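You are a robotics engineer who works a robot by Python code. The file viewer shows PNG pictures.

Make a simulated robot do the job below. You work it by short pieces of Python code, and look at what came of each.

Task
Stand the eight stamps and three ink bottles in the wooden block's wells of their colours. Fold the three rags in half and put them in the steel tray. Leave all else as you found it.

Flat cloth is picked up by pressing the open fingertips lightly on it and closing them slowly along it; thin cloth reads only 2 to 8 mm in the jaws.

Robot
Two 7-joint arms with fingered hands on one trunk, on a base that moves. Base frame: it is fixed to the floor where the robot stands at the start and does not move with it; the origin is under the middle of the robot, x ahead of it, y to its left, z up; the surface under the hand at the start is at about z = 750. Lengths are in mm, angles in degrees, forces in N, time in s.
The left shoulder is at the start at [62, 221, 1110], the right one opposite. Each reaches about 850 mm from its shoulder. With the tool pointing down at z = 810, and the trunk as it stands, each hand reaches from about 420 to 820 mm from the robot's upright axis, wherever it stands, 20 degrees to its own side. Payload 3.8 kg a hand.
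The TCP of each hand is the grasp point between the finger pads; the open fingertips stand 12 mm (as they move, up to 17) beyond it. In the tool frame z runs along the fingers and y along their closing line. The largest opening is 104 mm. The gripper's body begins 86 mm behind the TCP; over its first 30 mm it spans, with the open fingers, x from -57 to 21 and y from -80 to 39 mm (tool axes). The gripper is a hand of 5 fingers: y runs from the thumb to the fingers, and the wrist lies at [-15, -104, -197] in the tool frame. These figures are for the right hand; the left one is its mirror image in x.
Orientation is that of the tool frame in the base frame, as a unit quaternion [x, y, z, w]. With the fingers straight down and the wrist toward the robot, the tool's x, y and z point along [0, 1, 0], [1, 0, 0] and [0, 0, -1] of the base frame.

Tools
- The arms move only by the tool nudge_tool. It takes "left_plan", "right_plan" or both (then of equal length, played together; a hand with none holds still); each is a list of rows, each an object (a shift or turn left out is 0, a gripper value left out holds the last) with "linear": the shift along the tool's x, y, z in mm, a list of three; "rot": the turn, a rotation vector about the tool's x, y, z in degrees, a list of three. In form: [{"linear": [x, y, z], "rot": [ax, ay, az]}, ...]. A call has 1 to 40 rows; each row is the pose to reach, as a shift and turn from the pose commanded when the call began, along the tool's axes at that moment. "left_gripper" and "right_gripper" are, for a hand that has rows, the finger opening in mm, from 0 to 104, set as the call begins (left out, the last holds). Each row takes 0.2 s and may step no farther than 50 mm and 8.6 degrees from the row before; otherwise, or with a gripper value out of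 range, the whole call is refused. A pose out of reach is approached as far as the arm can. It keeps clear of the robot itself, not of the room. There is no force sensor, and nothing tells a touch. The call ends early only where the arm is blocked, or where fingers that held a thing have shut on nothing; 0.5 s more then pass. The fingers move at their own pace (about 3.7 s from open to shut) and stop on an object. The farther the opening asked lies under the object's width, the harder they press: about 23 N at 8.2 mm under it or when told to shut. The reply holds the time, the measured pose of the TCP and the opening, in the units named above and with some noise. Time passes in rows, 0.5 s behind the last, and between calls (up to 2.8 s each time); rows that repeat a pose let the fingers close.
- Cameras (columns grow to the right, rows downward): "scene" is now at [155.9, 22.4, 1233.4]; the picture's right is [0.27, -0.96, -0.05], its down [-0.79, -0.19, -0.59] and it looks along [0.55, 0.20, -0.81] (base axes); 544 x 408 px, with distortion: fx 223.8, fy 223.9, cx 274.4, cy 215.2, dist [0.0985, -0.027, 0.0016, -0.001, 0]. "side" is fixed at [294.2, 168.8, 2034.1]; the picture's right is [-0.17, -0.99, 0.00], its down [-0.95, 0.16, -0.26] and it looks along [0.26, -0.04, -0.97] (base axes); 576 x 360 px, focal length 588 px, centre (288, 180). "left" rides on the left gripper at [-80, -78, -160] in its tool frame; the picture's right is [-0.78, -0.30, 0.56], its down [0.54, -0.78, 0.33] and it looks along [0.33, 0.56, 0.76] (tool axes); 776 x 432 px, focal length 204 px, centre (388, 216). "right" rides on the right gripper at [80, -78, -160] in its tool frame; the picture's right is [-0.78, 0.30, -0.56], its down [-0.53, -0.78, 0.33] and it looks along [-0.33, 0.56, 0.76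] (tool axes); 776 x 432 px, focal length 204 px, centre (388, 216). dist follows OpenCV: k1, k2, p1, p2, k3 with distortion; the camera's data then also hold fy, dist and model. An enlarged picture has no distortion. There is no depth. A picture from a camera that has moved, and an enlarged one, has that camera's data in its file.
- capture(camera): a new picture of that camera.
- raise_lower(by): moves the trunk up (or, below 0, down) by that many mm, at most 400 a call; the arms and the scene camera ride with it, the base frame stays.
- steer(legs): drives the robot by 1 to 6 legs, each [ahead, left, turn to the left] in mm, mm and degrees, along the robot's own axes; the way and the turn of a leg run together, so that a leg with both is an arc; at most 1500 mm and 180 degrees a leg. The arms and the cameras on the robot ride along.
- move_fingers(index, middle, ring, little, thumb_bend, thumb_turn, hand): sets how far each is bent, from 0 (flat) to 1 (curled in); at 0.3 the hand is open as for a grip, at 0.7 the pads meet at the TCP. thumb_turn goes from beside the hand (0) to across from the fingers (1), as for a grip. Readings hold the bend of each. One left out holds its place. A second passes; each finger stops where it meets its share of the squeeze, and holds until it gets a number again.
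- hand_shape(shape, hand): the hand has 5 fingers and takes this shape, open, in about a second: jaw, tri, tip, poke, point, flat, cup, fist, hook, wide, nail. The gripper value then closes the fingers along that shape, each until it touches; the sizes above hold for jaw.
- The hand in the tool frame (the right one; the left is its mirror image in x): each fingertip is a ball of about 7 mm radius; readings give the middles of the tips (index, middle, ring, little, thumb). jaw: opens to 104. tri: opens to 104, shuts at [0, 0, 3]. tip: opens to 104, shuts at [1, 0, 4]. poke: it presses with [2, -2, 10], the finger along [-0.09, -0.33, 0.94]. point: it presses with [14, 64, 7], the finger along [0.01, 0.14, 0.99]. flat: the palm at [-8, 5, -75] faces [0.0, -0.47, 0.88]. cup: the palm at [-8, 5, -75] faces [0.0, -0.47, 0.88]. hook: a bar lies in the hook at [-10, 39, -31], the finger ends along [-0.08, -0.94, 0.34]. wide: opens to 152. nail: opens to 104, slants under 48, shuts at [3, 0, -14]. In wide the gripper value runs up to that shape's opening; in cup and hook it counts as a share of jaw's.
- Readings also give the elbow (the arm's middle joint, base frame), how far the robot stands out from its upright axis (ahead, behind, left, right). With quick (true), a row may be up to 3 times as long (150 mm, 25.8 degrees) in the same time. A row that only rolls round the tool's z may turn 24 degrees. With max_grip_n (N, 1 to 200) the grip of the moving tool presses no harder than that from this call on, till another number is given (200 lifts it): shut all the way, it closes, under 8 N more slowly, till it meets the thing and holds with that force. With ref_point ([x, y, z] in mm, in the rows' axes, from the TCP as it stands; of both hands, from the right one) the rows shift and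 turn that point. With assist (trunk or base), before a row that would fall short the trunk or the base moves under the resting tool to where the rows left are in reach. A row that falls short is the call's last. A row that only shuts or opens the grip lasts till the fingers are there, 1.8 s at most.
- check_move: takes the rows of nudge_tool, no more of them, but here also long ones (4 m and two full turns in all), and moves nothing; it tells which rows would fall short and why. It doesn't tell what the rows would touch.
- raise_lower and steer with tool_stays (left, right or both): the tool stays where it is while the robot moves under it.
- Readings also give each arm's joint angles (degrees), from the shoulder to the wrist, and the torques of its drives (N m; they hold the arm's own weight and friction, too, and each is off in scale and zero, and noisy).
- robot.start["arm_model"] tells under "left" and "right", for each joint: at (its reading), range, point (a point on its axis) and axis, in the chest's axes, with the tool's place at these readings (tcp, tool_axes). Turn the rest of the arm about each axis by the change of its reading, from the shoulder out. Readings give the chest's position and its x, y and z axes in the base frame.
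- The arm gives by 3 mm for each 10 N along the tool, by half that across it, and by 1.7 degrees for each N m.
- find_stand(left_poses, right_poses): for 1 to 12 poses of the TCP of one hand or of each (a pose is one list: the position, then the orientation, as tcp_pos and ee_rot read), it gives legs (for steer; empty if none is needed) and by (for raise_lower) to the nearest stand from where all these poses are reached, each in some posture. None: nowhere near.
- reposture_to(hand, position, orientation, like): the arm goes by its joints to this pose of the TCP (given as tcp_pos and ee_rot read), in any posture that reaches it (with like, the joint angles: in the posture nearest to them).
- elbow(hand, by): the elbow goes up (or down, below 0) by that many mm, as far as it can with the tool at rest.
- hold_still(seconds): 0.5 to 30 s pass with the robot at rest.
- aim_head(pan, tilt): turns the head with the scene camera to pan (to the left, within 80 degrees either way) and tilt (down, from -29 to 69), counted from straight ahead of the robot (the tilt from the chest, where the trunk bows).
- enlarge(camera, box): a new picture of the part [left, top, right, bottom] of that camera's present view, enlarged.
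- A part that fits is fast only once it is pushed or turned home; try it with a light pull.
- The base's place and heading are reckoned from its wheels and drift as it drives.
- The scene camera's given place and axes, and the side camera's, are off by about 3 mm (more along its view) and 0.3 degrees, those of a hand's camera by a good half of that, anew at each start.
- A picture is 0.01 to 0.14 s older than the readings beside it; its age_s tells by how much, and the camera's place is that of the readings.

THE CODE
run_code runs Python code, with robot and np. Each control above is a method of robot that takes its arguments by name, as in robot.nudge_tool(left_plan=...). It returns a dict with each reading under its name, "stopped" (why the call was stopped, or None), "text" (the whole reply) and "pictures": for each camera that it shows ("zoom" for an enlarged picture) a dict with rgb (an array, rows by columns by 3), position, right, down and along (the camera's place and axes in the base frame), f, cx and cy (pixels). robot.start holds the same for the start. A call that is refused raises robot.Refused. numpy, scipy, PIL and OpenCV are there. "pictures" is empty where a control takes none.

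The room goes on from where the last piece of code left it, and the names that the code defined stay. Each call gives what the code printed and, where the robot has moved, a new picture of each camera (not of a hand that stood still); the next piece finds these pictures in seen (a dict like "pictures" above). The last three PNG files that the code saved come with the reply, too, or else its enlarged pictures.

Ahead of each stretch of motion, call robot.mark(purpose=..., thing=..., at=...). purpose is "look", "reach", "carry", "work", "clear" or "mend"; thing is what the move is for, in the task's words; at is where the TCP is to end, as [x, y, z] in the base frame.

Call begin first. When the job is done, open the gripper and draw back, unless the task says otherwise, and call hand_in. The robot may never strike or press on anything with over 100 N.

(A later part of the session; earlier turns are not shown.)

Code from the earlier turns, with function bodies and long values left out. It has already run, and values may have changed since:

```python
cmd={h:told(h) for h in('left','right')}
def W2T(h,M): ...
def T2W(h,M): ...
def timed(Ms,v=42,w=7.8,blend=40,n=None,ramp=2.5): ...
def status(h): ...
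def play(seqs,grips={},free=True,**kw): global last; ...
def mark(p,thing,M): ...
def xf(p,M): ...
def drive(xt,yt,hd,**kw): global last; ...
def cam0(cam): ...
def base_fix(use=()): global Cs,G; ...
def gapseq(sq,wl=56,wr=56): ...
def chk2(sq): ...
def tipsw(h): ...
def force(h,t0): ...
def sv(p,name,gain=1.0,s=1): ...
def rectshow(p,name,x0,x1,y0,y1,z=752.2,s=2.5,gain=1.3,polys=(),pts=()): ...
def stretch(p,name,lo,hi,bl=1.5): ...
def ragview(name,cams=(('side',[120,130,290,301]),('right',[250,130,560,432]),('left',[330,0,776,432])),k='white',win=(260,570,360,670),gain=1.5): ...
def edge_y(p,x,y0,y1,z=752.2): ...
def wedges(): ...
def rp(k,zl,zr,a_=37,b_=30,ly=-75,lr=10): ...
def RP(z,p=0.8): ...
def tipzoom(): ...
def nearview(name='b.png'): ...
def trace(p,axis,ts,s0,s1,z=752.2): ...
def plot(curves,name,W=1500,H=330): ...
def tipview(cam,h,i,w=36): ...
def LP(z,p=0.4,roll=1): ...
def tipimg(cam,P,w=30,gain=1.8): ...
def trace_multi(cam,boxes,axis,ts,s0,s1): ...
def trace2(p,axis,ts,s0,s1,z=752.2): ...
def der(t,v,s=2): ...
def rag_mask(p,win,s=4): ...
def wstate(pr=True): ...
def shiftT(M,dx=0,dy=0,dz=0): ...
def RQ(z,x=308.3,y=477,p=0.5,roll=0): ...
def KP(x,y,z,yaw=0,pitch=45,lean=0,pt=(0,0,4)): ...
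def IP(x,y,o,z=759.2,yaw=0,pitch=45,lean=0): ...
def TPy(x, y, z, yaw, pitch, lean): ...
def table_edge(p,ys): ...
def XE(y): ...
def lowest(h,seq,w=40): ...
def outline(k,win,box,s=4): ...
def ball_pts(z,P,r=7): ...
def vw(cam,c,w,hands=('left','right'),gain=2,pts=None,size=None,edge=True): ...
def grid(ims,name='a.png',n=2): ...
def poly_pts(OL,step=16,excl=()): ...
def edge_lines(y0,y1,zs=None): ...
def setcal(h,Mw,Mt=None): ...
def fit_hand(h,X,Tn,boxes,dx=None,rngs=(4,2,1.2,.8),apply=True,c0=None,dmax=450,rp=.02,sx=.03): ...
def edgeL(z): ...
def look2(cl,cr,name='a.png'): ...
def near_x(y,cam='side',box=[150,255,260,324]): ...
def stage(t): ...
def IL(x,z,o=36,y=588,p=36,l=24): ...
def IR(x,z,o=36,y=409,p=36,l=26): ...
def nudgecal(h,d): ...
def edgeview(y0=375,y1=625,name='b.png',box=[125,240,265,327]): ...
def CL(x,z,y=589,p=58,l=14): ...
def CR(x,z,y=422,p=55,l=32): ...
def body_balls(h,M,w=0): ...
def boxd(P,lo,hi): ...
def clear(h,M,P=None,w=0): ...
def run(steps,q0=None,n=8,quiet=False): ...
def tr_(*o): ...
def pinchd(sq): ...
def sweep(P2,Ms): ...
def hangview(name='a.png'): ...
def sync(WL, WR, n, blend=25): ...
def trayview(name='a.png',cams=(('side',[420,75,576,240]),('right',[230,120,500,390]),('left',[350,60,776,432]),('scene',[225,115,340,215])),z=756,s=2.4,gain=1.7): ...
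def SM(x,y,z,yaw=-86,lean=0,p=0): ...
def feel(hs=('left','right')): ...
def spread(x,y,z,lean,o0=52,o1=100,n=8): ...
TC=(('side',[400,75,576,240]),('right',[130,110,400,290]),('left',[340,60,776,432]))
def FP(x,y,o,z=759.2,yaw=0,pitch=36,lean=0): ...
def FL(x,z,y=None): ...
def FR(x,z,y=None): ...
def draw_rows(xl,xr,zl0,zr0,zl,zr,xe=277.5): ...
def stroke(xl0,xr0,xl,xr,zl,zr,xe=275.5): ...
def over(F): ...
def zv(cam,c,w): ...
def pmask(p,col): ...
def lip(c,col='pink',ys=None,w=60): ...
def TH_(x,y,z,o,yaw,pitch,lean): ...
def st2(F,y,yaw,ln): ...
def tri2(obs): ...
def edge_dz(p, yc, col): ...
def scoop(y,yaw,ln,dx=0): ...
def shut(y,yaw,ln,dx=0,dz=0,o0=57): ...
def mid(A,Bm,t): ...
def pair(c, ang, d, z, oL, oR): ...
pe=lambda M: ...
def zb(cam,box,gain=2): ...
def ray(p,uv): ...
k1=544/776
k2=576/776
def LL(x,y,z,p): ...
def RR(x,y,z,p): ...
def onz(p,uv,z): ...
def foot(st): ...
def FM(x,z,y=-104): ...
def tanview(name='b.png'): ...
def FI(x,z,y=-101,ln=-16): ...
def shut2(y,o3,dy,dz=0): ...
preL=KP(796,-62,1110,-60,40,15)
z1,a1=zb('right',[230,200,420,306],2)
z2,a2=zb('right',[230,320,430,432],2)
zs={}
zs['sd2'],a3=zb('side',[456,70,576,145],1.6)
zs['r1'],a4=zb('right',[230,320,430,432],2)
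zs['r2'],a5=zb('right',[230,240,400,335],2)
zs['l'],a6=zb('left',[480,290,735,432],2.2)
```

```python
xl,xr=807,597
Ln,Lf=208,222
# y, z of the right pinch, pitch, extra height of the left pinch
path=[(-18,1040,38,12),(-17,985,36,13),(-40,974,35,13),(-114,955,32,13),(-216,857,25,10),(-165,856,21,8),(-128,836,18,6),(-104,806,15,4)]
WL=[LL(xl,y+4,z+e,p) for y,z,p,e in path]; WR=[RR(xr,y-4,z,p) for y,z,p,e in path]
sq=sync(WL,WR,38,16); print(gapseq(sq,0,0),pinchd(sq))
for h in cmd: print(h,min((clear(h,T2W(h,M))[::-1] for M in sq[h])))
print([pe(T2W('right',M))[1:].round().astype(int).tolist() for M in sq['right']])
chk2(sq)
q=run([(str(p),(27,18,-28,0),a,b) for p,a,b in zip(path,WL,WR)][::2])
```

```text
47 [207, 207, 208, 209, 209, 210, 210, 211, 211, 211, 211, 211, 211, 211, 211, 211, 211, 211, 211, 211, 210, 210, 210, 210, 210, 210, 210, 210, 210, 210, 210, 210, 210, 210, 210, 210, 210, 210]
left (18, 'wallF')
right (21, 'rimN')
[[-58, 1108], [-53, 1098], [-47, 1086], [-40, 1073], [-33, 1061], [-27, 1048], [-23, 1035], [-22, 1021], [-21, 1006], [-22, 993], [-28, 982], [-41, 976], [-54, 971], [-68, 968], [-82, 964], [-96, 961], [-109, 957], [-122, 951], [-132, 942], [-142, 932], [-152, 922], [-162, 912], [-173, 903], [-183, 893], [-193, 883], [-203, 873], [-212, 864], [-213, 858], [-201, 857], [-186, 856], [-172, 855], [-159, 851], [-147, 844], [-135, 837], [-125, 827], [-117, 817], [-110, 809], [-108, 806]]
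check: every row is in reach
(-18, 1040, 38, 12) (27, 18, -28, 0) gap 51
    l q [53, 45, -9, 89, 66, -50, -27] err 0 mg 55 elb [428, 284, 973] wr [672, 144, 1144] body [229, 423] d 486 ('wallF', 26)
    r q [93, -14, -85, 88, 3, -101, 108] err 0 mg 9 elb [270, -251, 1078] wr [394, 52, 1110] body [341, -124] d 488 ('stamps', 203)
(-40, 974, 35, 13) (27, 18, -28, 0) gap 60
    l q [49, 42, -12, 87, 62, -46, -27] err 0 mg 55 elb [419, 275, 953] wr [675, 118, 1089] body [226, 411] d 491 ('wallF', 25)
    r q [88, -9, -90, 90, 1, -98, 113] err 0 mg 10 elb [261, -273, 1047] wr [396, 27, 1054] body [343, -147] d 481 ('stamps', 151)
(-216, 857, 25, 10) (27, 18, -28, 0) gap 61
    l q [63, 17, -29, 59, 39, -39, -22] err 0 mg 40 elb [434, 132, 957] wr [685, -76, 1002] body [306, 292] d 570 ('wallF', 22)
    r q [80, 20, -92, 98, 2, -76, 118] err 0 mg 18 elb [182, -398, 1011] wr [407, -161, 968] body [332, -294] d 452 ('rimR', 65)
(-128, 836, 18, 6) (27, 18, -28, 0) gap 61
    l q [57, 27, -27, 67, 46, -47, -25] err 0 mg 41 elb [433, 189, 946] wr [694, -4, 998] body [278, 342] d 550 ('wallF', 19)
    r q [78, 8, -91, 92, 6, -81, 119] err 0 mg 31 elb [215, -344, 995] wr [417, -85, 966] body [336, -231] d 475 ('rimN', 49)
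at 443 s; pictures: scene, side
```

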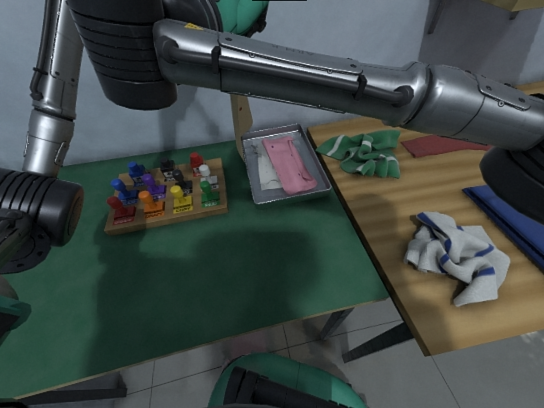

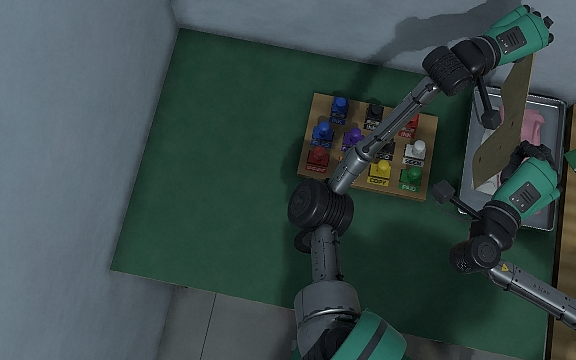

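```python
sq=sync(WL[:4],WR[:4],17,16)
mark('work','tan rag',sq['left'][-1])
play(sq); feel(); trayview('a.png',cams=(('side',[440,70,576,240]),('right',[200,200,460,432]),('left',[400,200,776,432])),z=765)
z1,a1=zb('right',[240,300,440,412],2.2); z2,a2=zb('side',[435,65,555,140],1.6); z3,a3=zb('side',[440,150,560,225],1.6); z4,a4=zb('left',[440,290,660,412],2.6)
grid([a1,a2,a3,a4],'b.png')
```

```text
t 447.3 n 17 stopped None
left world [ 805.6 -108.8  971.   -59.7   28.6  -18.4] grip 0.0 err [ 0.4 -0.2 -0.3] [-0.1  0.2  0.1] q [56, 33, -19, 81, 51, -46, -23] elbow [433. 226. 951.]
right world [ 595.6 -117.   957.9  -50.1   41.5   -3.4] grip 0.0 err [ 1.4  0.3 -0.1] [-0.2 -0.1 -0.1] q [91, 4, -93, 98, 6, -93, 117] elbow [ 246. -334. 1055.]
left F [-12.2  -7.7 -12.2] err [ 0.5 -0.1 -0.3] w 0.0 tips [[799.9, -114.8, 966.4], [817.8, -103.9, 972.1], [807.5, -105.0, 967.0]]
right F [-15.2  -5.   -3.9] err [ 1.2  0.8 -0.1] w 0.0 tips [[605.2, -116.2, 959.6], [591.4, -122.3, 952.1], [597.0, -110.3, 953.2]]
at 447 s; pictures: scene, right, left, side, a.png, b.png
```

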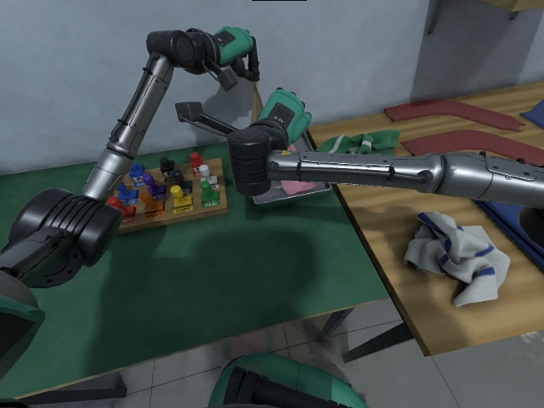

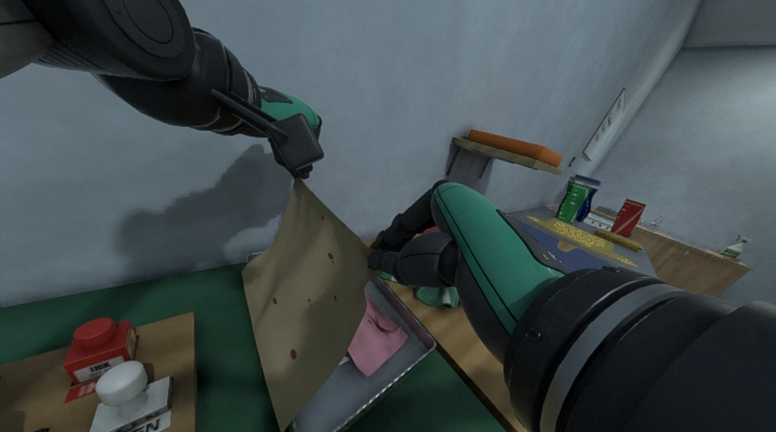

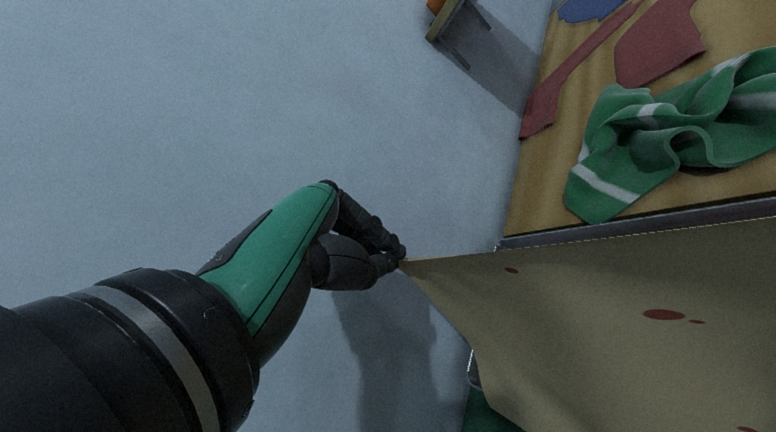

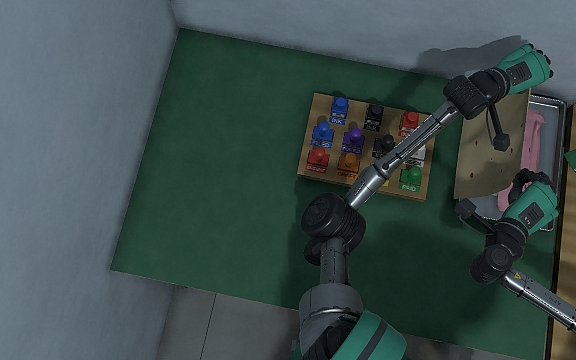

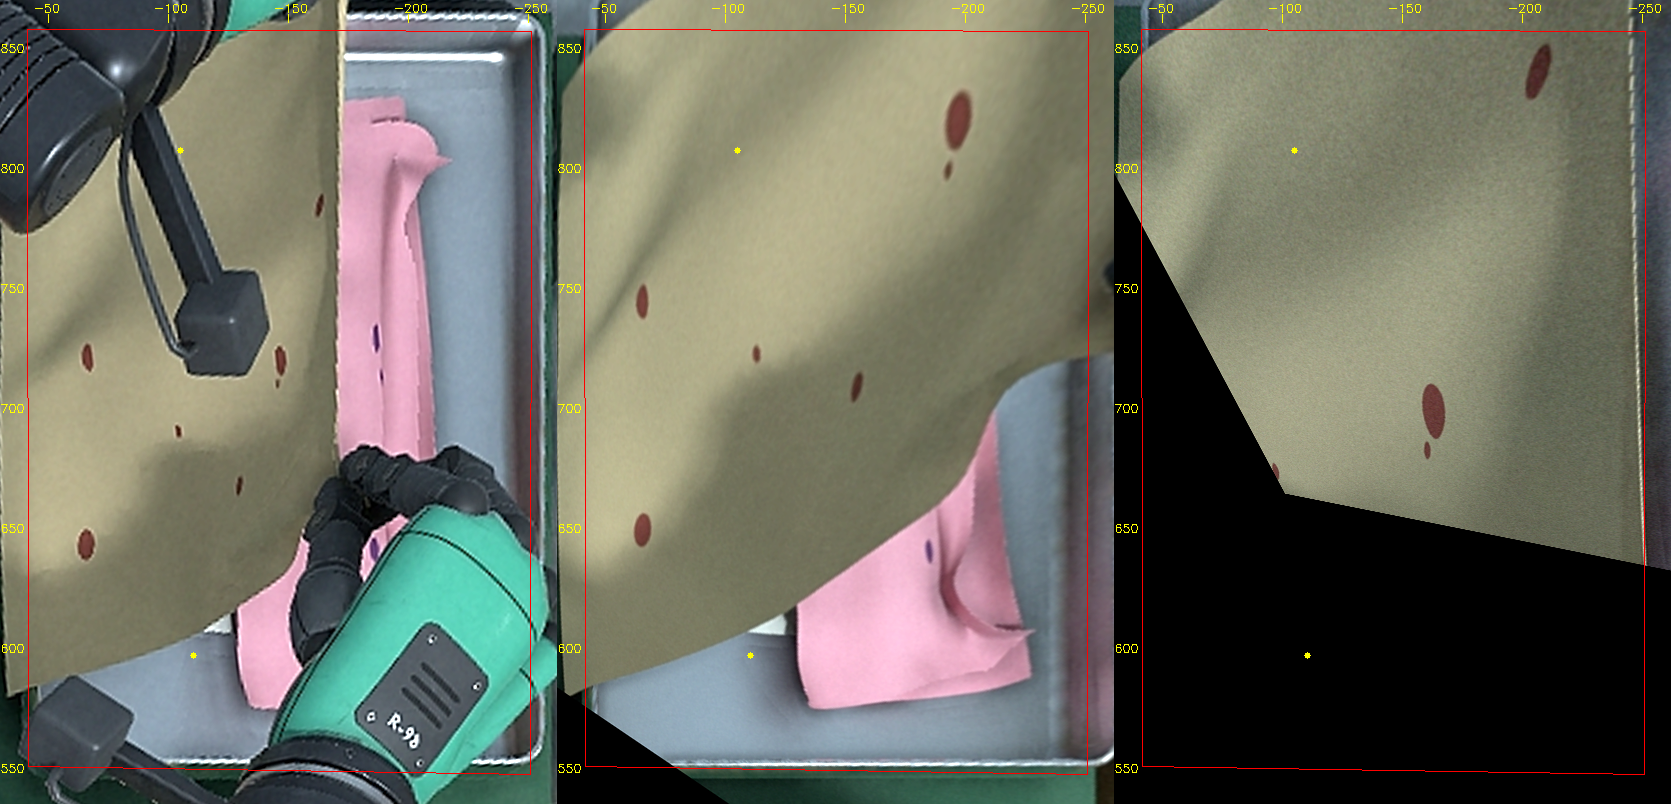

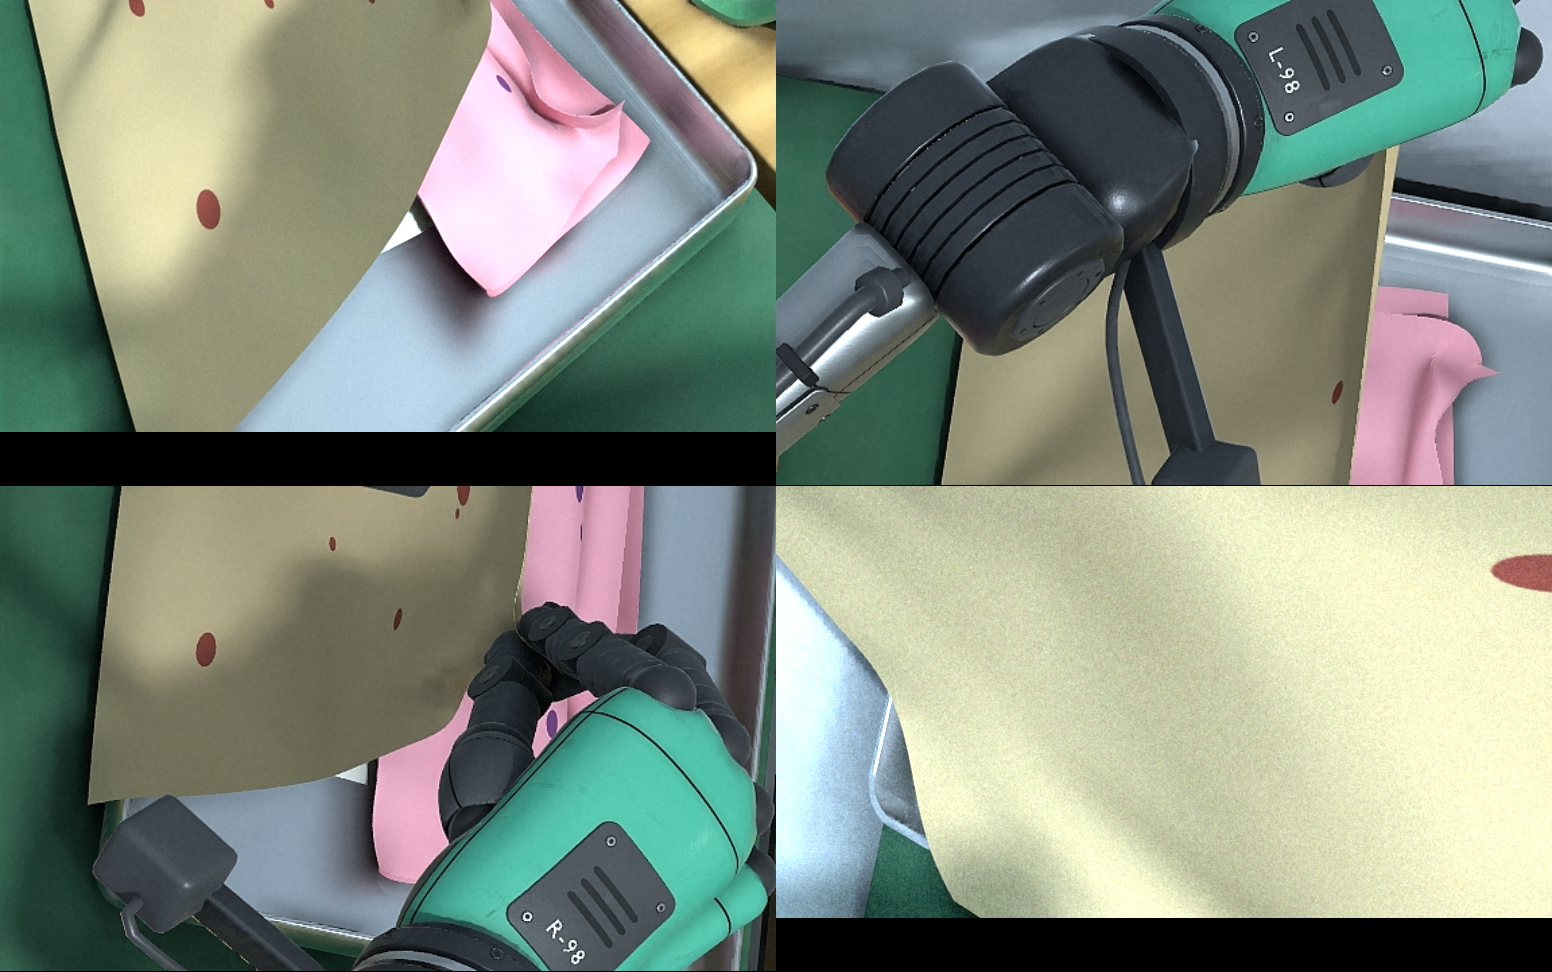

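```python
WL2=[LL(xl,-145,972,31),LL(xl,-172,961,30)]; WR2=[RR(xr,-148,956,31),RR(xr,-172,946,30)]
sq=sync(WL2,WR2,6,16); print(pinchd(sq))
mark('work','tan rag',sq['left'][-1])
play(sq); trayview('a.png',cams=(('side',[440,70,576,240]),('right',[170,200,460,432]),('left',[400,200,776,432])),z=765)
```

```text
[211, 211, 211, 211, 211, 211]
t 449.0 n 6 stopped None
left world [ 806.  -171.3  964.1  -59.8   27.8  -16.8] grip 0.0 err [ 0.7 -0.7 -0.2] [-0.1  0.   0.2] q [63, 25, -24, 73, 44, -46, -20] elbow [443. 177. 961.]
right world [ 595.7 -171.5  948.   -49.9   39.8   -2.2] grip 0.0 err [ 1.3 -0.1 -1.1] [ 0.   0.2 -0.1] q [91, 13, -92, 102, 8, -88, 116] elbow [ 222. -375. 1053.]
at 450 s; pictures: scene, right, left, side, a.png
```

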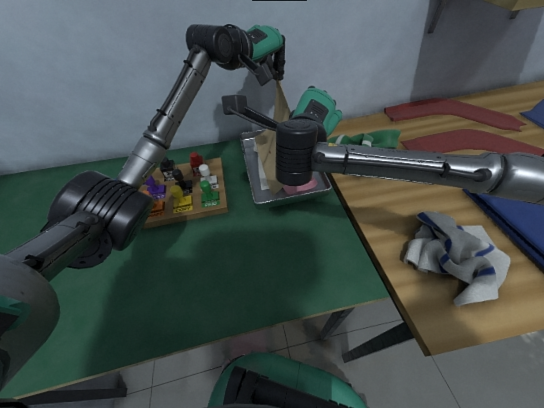

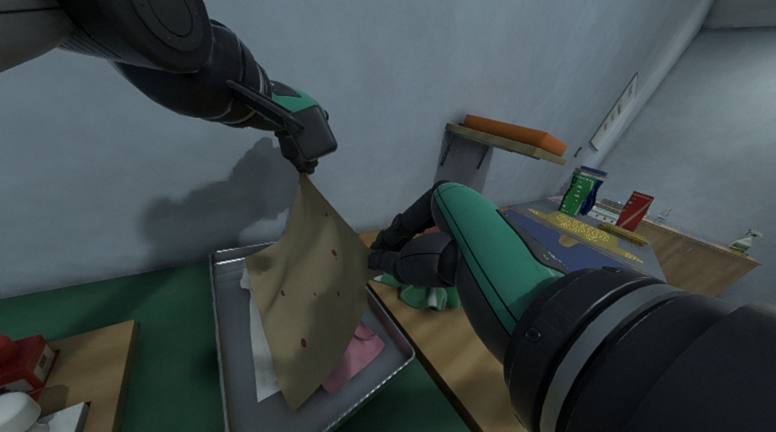

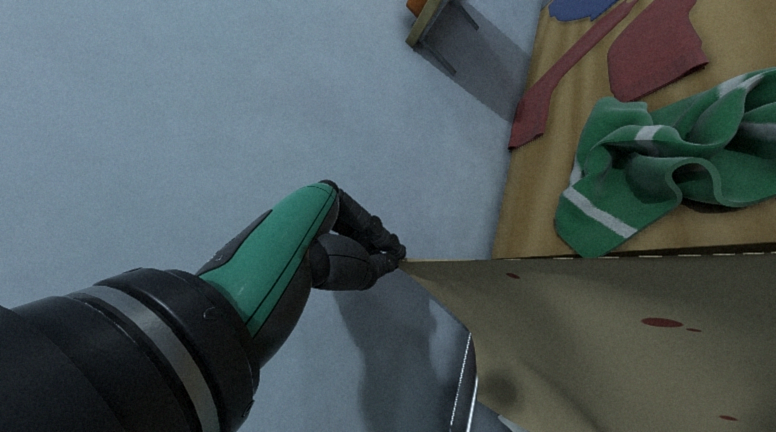

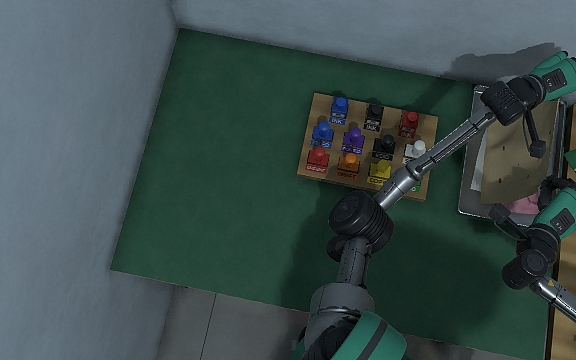

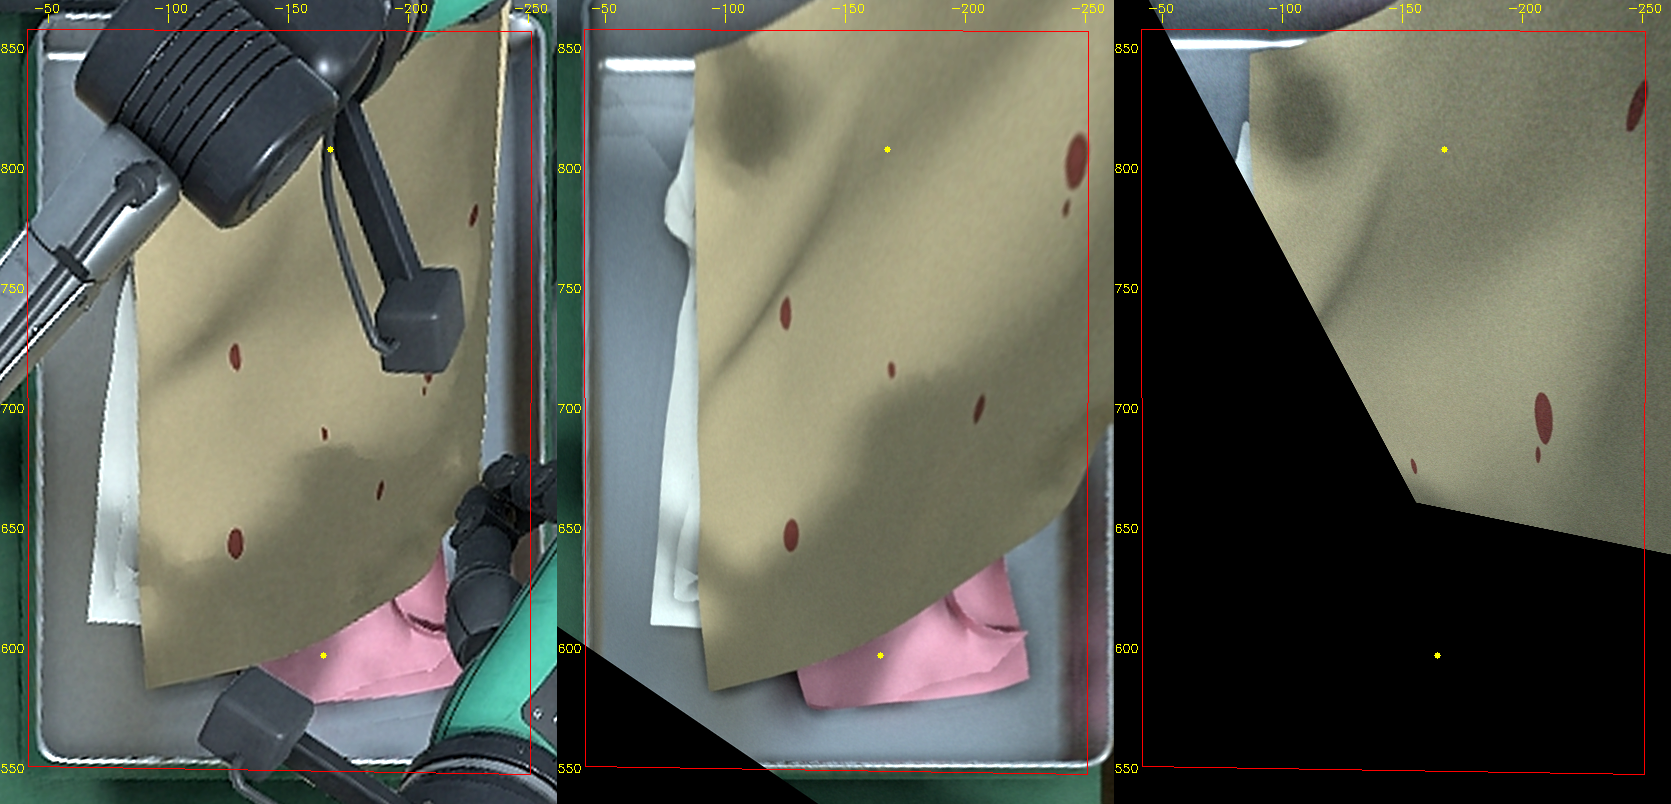

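```python
path=[(-226,860,25,13),(-178,859,21,11),(-142,840,18,9),(-114,808,15,7)]
WL=[LL(xl,y,z+e,p) for y,z,p,e in path]; WR=[RR(xr,y-3,z,p) for y,z,p,e in path]
sq=sync(WL,WR,18,16); print(gapseq(sq,0,0),pinchd(sq))
cl={h:min((clear(h,T2W(h,M))[::-1] for M in sq[h])) for h in cmd}; print(cl)
if min(c[0] for c in cl.values())>10:
    mark('work','tan rag',sq['left'][-1])
    play(sq); feel(); trayview('a.png',cams=TC,z=778)
    z1,a1=zb('right',[270,210,450,311],2.2); z2,a2=zb('right',[255,130,415,220],2.2); z3,a3=zb('left',[365,190,565,302],2.2); z4,a4=zb('scene',[235,125,335,200],1.6)
    grid([a1,a2,a3,a4],'b.png')
```

```text
56 [211, 211, 210, 210, 210, 210, 210, 210, 210, 210, 210, 210, 210, 210, 210, 210, 210, 210]
{'left': (18, 'wallF'), 'right': (23, 'rimN')}
t 453.8 n 18 stopped None
left world [ 806.3 -114.   818.8  -59.8   20.6   -5.1] grip 0.0 err [ 0.6 -0.6  0.1] [-0.3 -0.1  0.2] q [57, 27, -27, 64, 47, -46, -28] elbow [430. 194. 940.]
right world [ 595.6 -117.   810.7  -50.1   30.6    7.1] grip 0.0 err [ 0.8  0.2 -0.7] [-0.2 -0.1 -0.1] q [79, 5, -95, 88, 9, -79, 124] elbow [ 228. -330.  993.]
left F [-12.3  -5.1 -11.7] err [ 0.7 -0.3  0.1] w 0.0 tips [[799.9, -118.7, 813.6], [818.7, -109.2, 819.4], [807.7, -109.2, 815.7]]
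right F [-13.2  -4.7  -1.1] err [ 0.6  0.5 -0.7] w 0.0 tips [[605.3, -116.4, 810.7], [591.6, -120.5, 803.9], [596.2, -109.4, 807.4]]
at 454 s; pictures: scene, right, left, side, a.png, b.png
```

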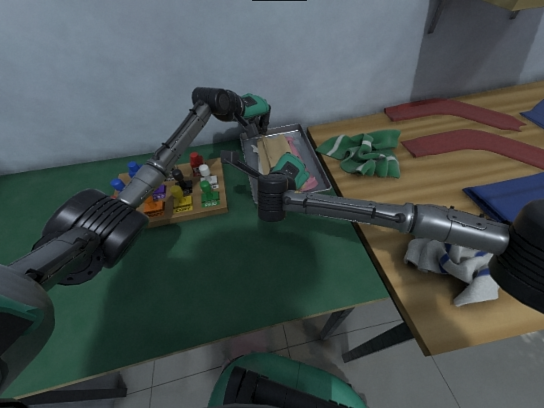

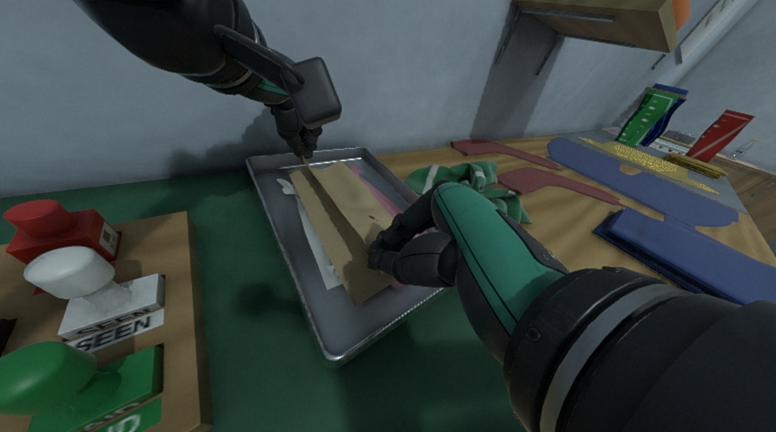

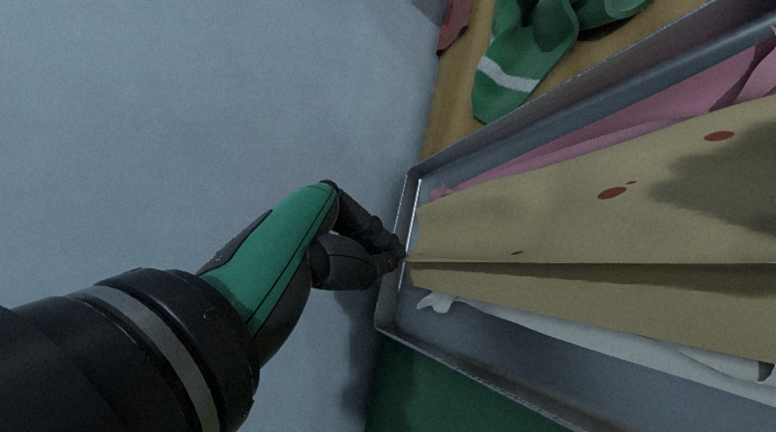

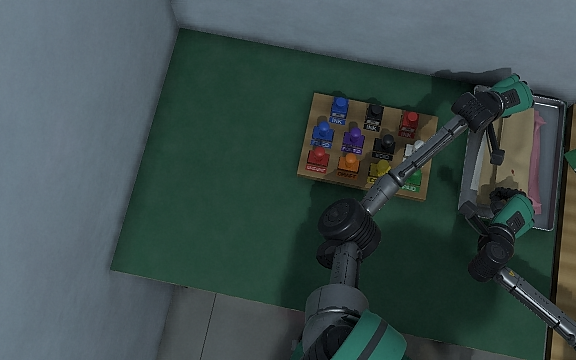

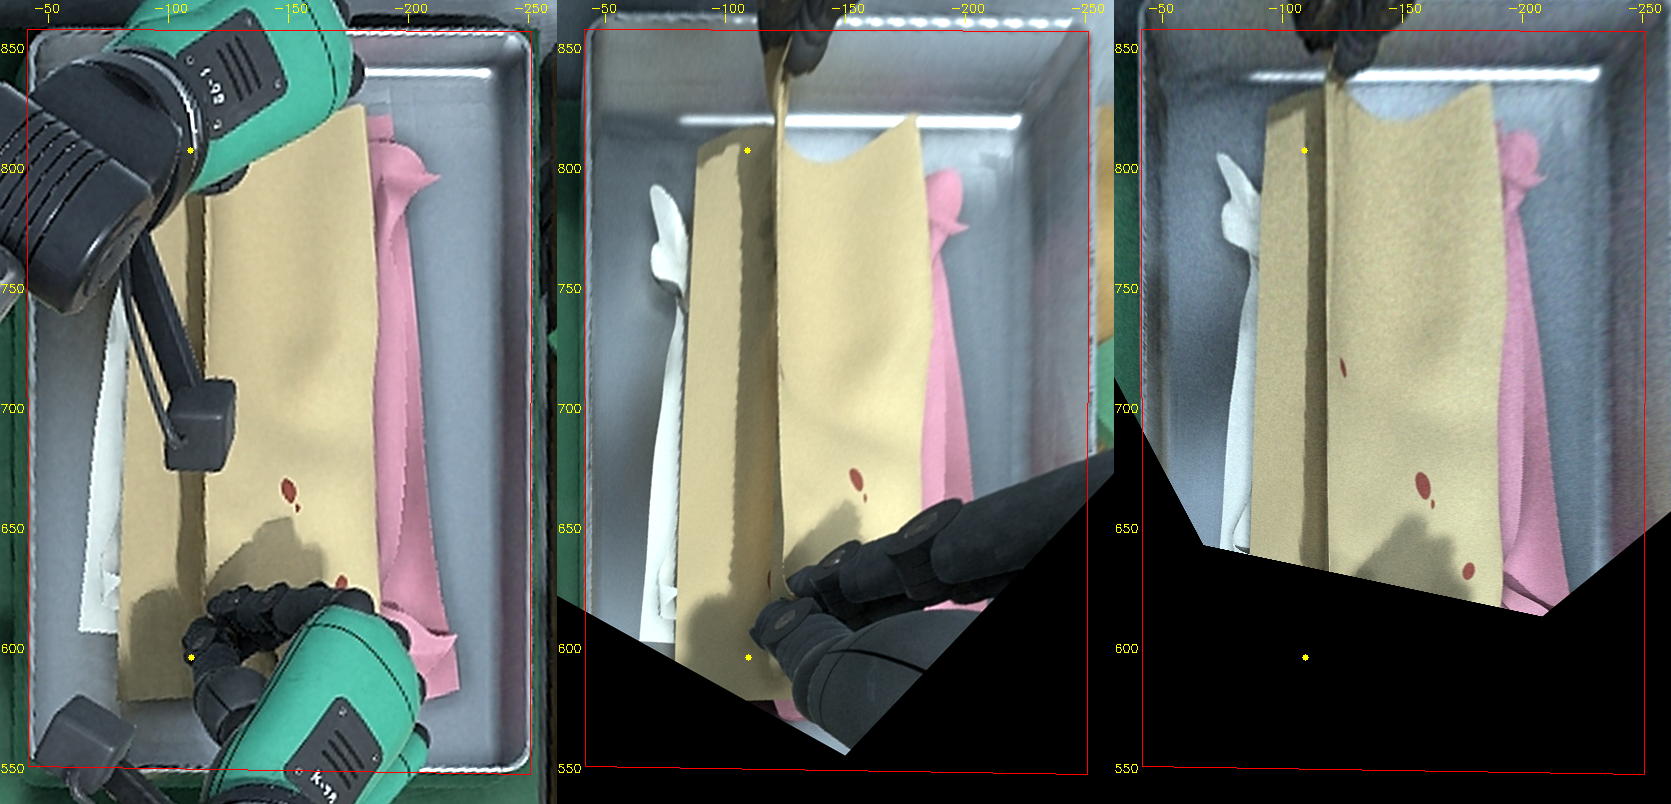

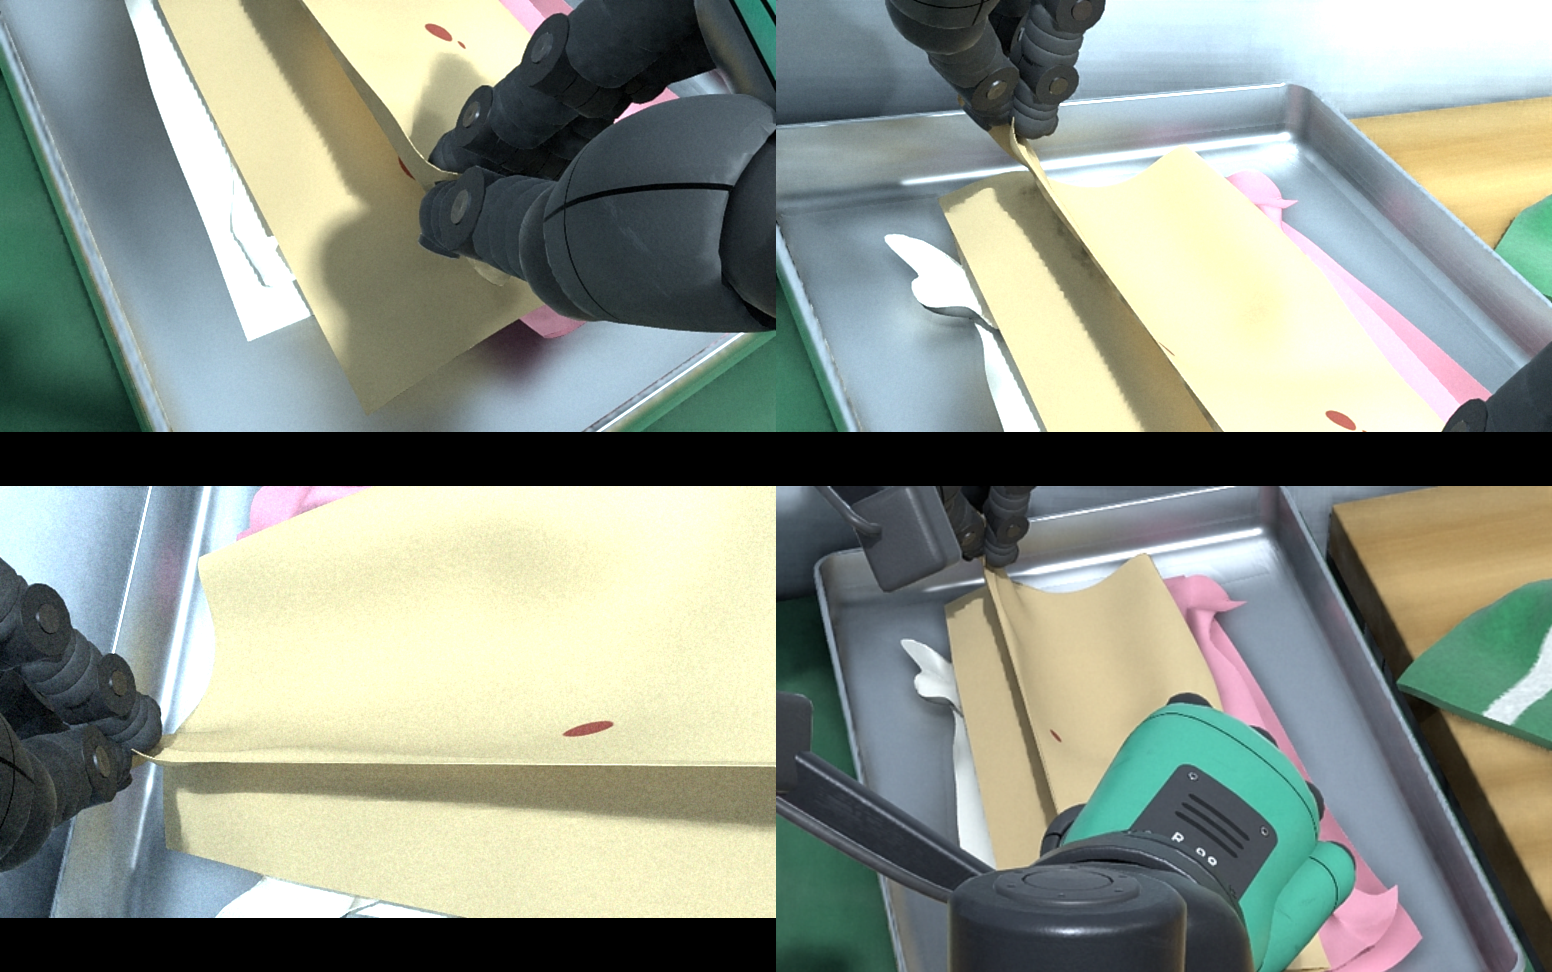

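```python
WL=[LL(808,-103,801,15),LL(808,-97,792,15)]; WR=[RR(597,-104,793,15),RR(597,-96,783,15)]
sq=sync(WL,WR,5,12); cl={h:min((clear(h,T2W(h,M),w=20)[::-1] for M in sq[h])) for h in cmd}; print(cl,pinchd(sq))
if min(c[0] for c in cl.values())>3:
    mark('work','tan rag',sq['left'][-1])
    play(sq); feel(); trayview('a.png',cams=TC,z=775)
    z1,a1=zb('right',[270,210,450,311],2.2); z2,a2=zb('right',[255,130,415,220],2.2); z3,a3=zb('left',[365,190,565,302],2.2); z4,a4=zb('scene',[235,125,335,200],1.6)
    grid([a1,a2,a3,a4],'b.png')
```

```text
{'left': (12, 'wallF'), 'right': (12, 'rimN')} [210, 211, 211, 211, 211]
t 455.2 n 5 stopped None
left world [807.1 -97.  795.5 -59.8  20.6  -5.1] grip 0.0 err [ 0.3 -0.5 -0.2] [-0.3 -0.1  0.2] q [54, 28, -27, 64, 49, -44, -31] elbow [424. 204. 933.]
right world [595.9 -96.4 786.1 -50.1  30.6   7.1] grip 0.0 err [ 0.9 -0.2 -0.3] [-0.2 -0.1 -0.1] q [76, 1, -97, 83, 6, -79, 126] elbow [ 230. -308.  980.]
left F [ -8.9  -9.  -13.1] err [ 0.5 -0.3 -0.2] w 0.0 tips [[800.7, -101.8, 790.3], [819.4, -92.3, 796.1], [808.5, -92.3, 792.4]]
right F [-15.1  -6.6   1. ] err [ 0.9  0.2 -0.3] w 0.0 tips [[605.6, -95.8, 786.1], [591.9, -99.9, 779.3], [596.5, -88.8, 782.8]]
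at 457 s; pictures: scene, right, left, side, a.png, b.png
```

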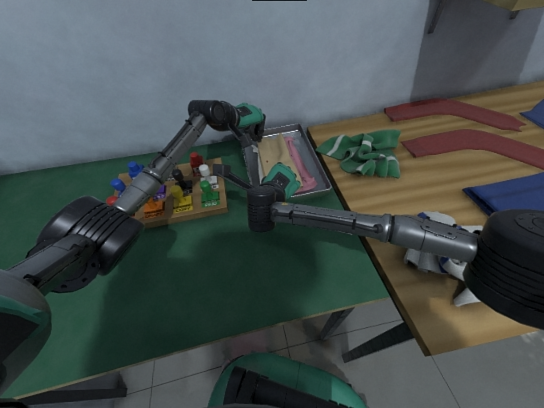

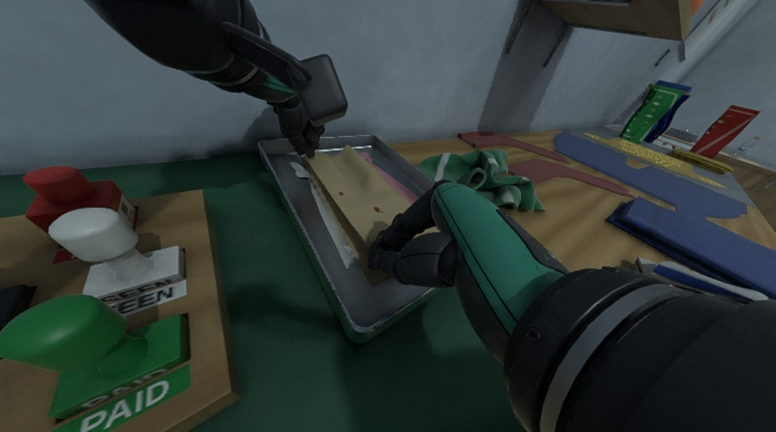

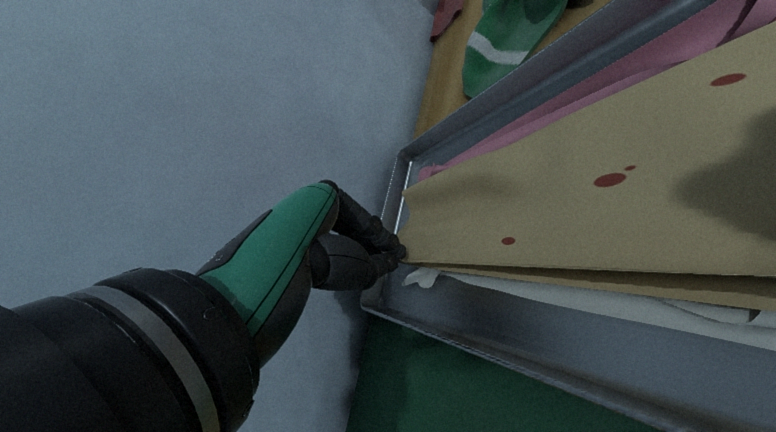

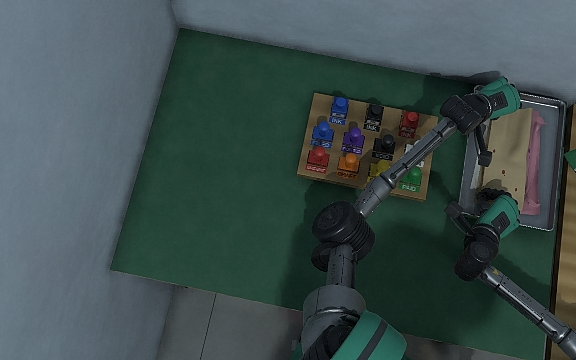

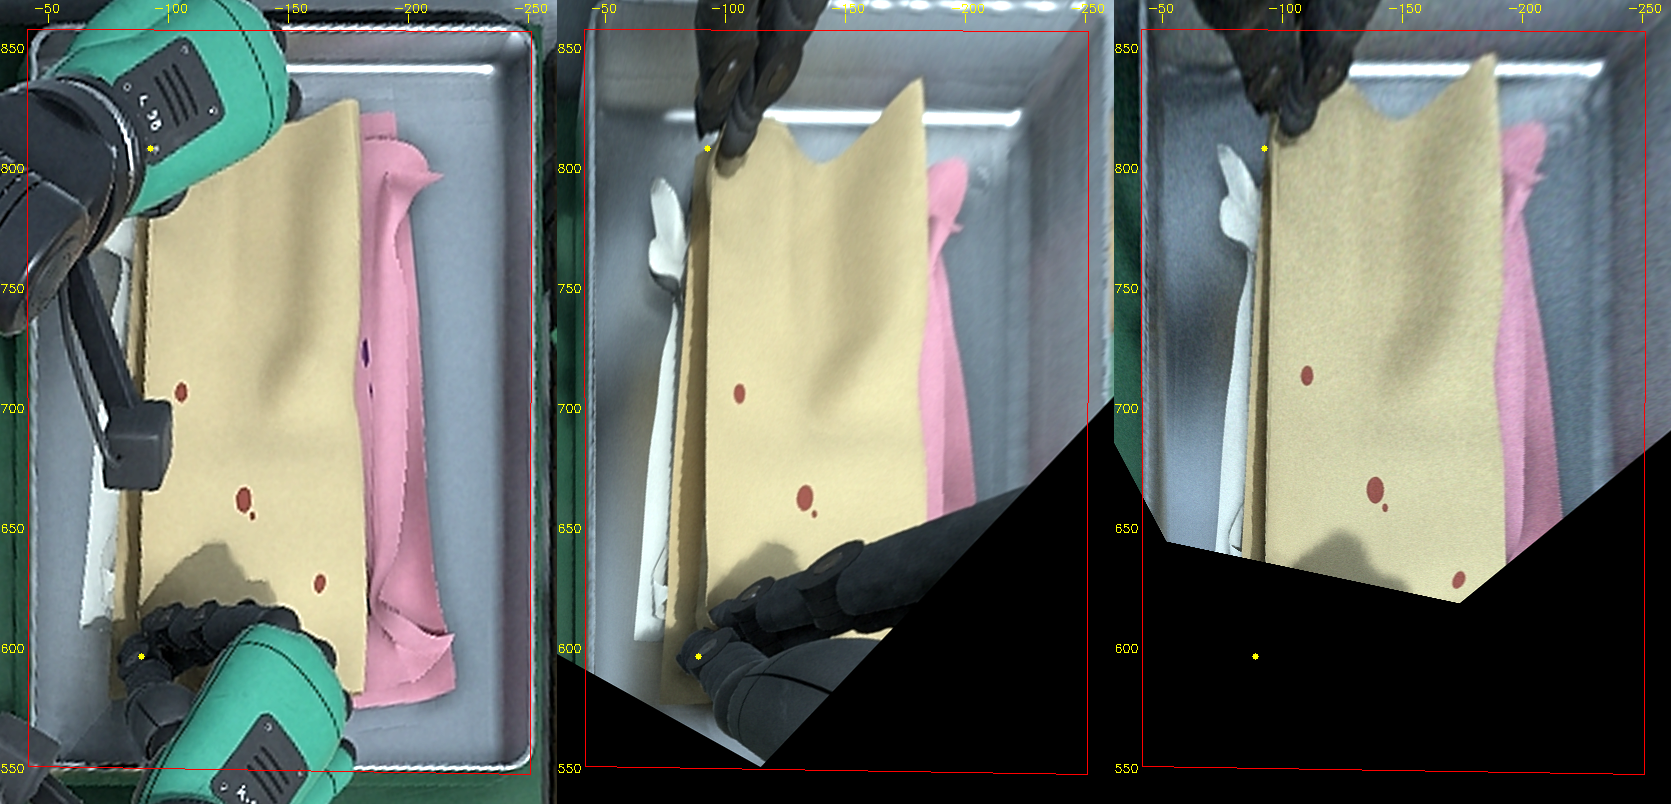

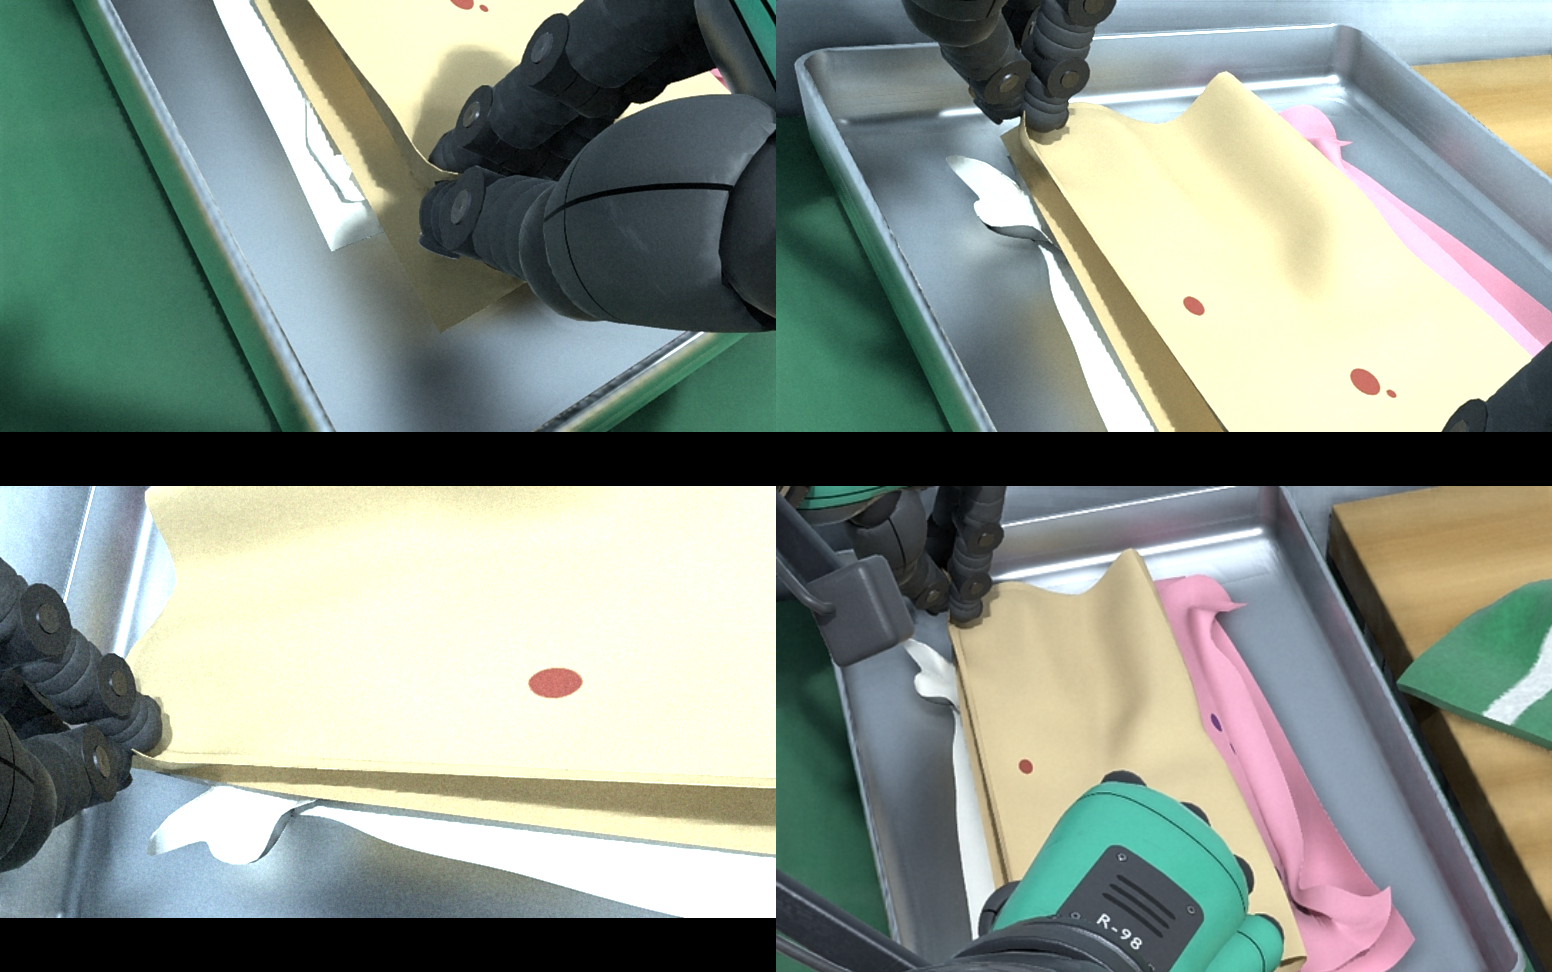

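```python
relL=[LL(807.5,y,z,15) for y,z in ((-94.5,792),(-92,793.5),(-89.5,799),(-88,811))]; relR=[RR(597,y,z,15) for y,z in ((-93.5,783),(-91,785),(-89,792),(-88,805))]
a={'left':[W2T('left',M) for M in relL],'right':[W2T('right',M) for M in relR]}
upL=[LL(798,-84,880,18),KP(640,40,965,-45,24,6)]; upR=[RR(590,-92,868,18),KP(460,-175,940,-35,24,14)]
bl=timed([a['left'][-1]]+[W2T('left',M) for M in upL],blend=30); n=len(bl)
br=timed([a['right'][-1]]+[W2T('right',M) for M in upR],blend=30,n=n)
sq={'left':a['left']+bl,'right':a['right']+br}
g=gapseq(sq,70,70); cl={h:[clear(h,T2W(h,M),w=min(70,5.6*(i+1))) for i,M in enumerate(sq[h])] for h in cmd}; print(g,cl)
if g>15 and min(c[1] for h in cmd for c in cl[h])>8 and chk2(sq):
    mark('clear','tan rag',sq['left'][-1])
    play(sq,{'left':70,'right':70})
    trayview('a.png',cams=(('side',[440,70,576,240]),('right',[150,150,450,420]),('left',[380,100,776,400]),('scene',[225,115,340,215])),z=772,s=2.0)
```

```text
58 {'left': [('wallF', 16), ('wallF', 15), ('wallF', 13), ('wallF', 12), ('wallF', 12), ('wallF', 14), ('wallF', 22), ('wallF', 45), ('wallF', 71), ('stamps', 79), ('stamps', 85), ('stamps', 96), ('stamps', 104), ('stamps', 106)], 'right': [('rimN', 10), ('rimN', 13), ('rimN', 17), ('rimL', 26), ('rimL', 28), ('rimL', 42), ('rimN', 64), ('rimN', 82), ('rimN', 96), ('rimN', 115), ('rimN', 137), ('rimN', 160), ('rimN', 175), ('rimN', 179)]}
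check: every row is in reach
t 459.8 n 14 stopped None
left world [639.5  40.5 968.3 -44.9  21.2 -12.1] grip 69.0 err [ 0.7 -0.6 -0.3] [ 0.  -0.1  0.2] q [11, 53, 15, 129, 51, -62, 8] elbow [323. 382. 937.]
right world [ 458.8 -174.1  943.8  -35.1   27.7   -1.7] grip 68.3 err [0.8 0.5 0.2] [-0.1 -0.2 -0.1] q [93, 28, -91, 131, 19, -97, 107] elbow [ 171. -432. 1066.]
at 460 s; pictures: scene, right, left, side, a.png
```

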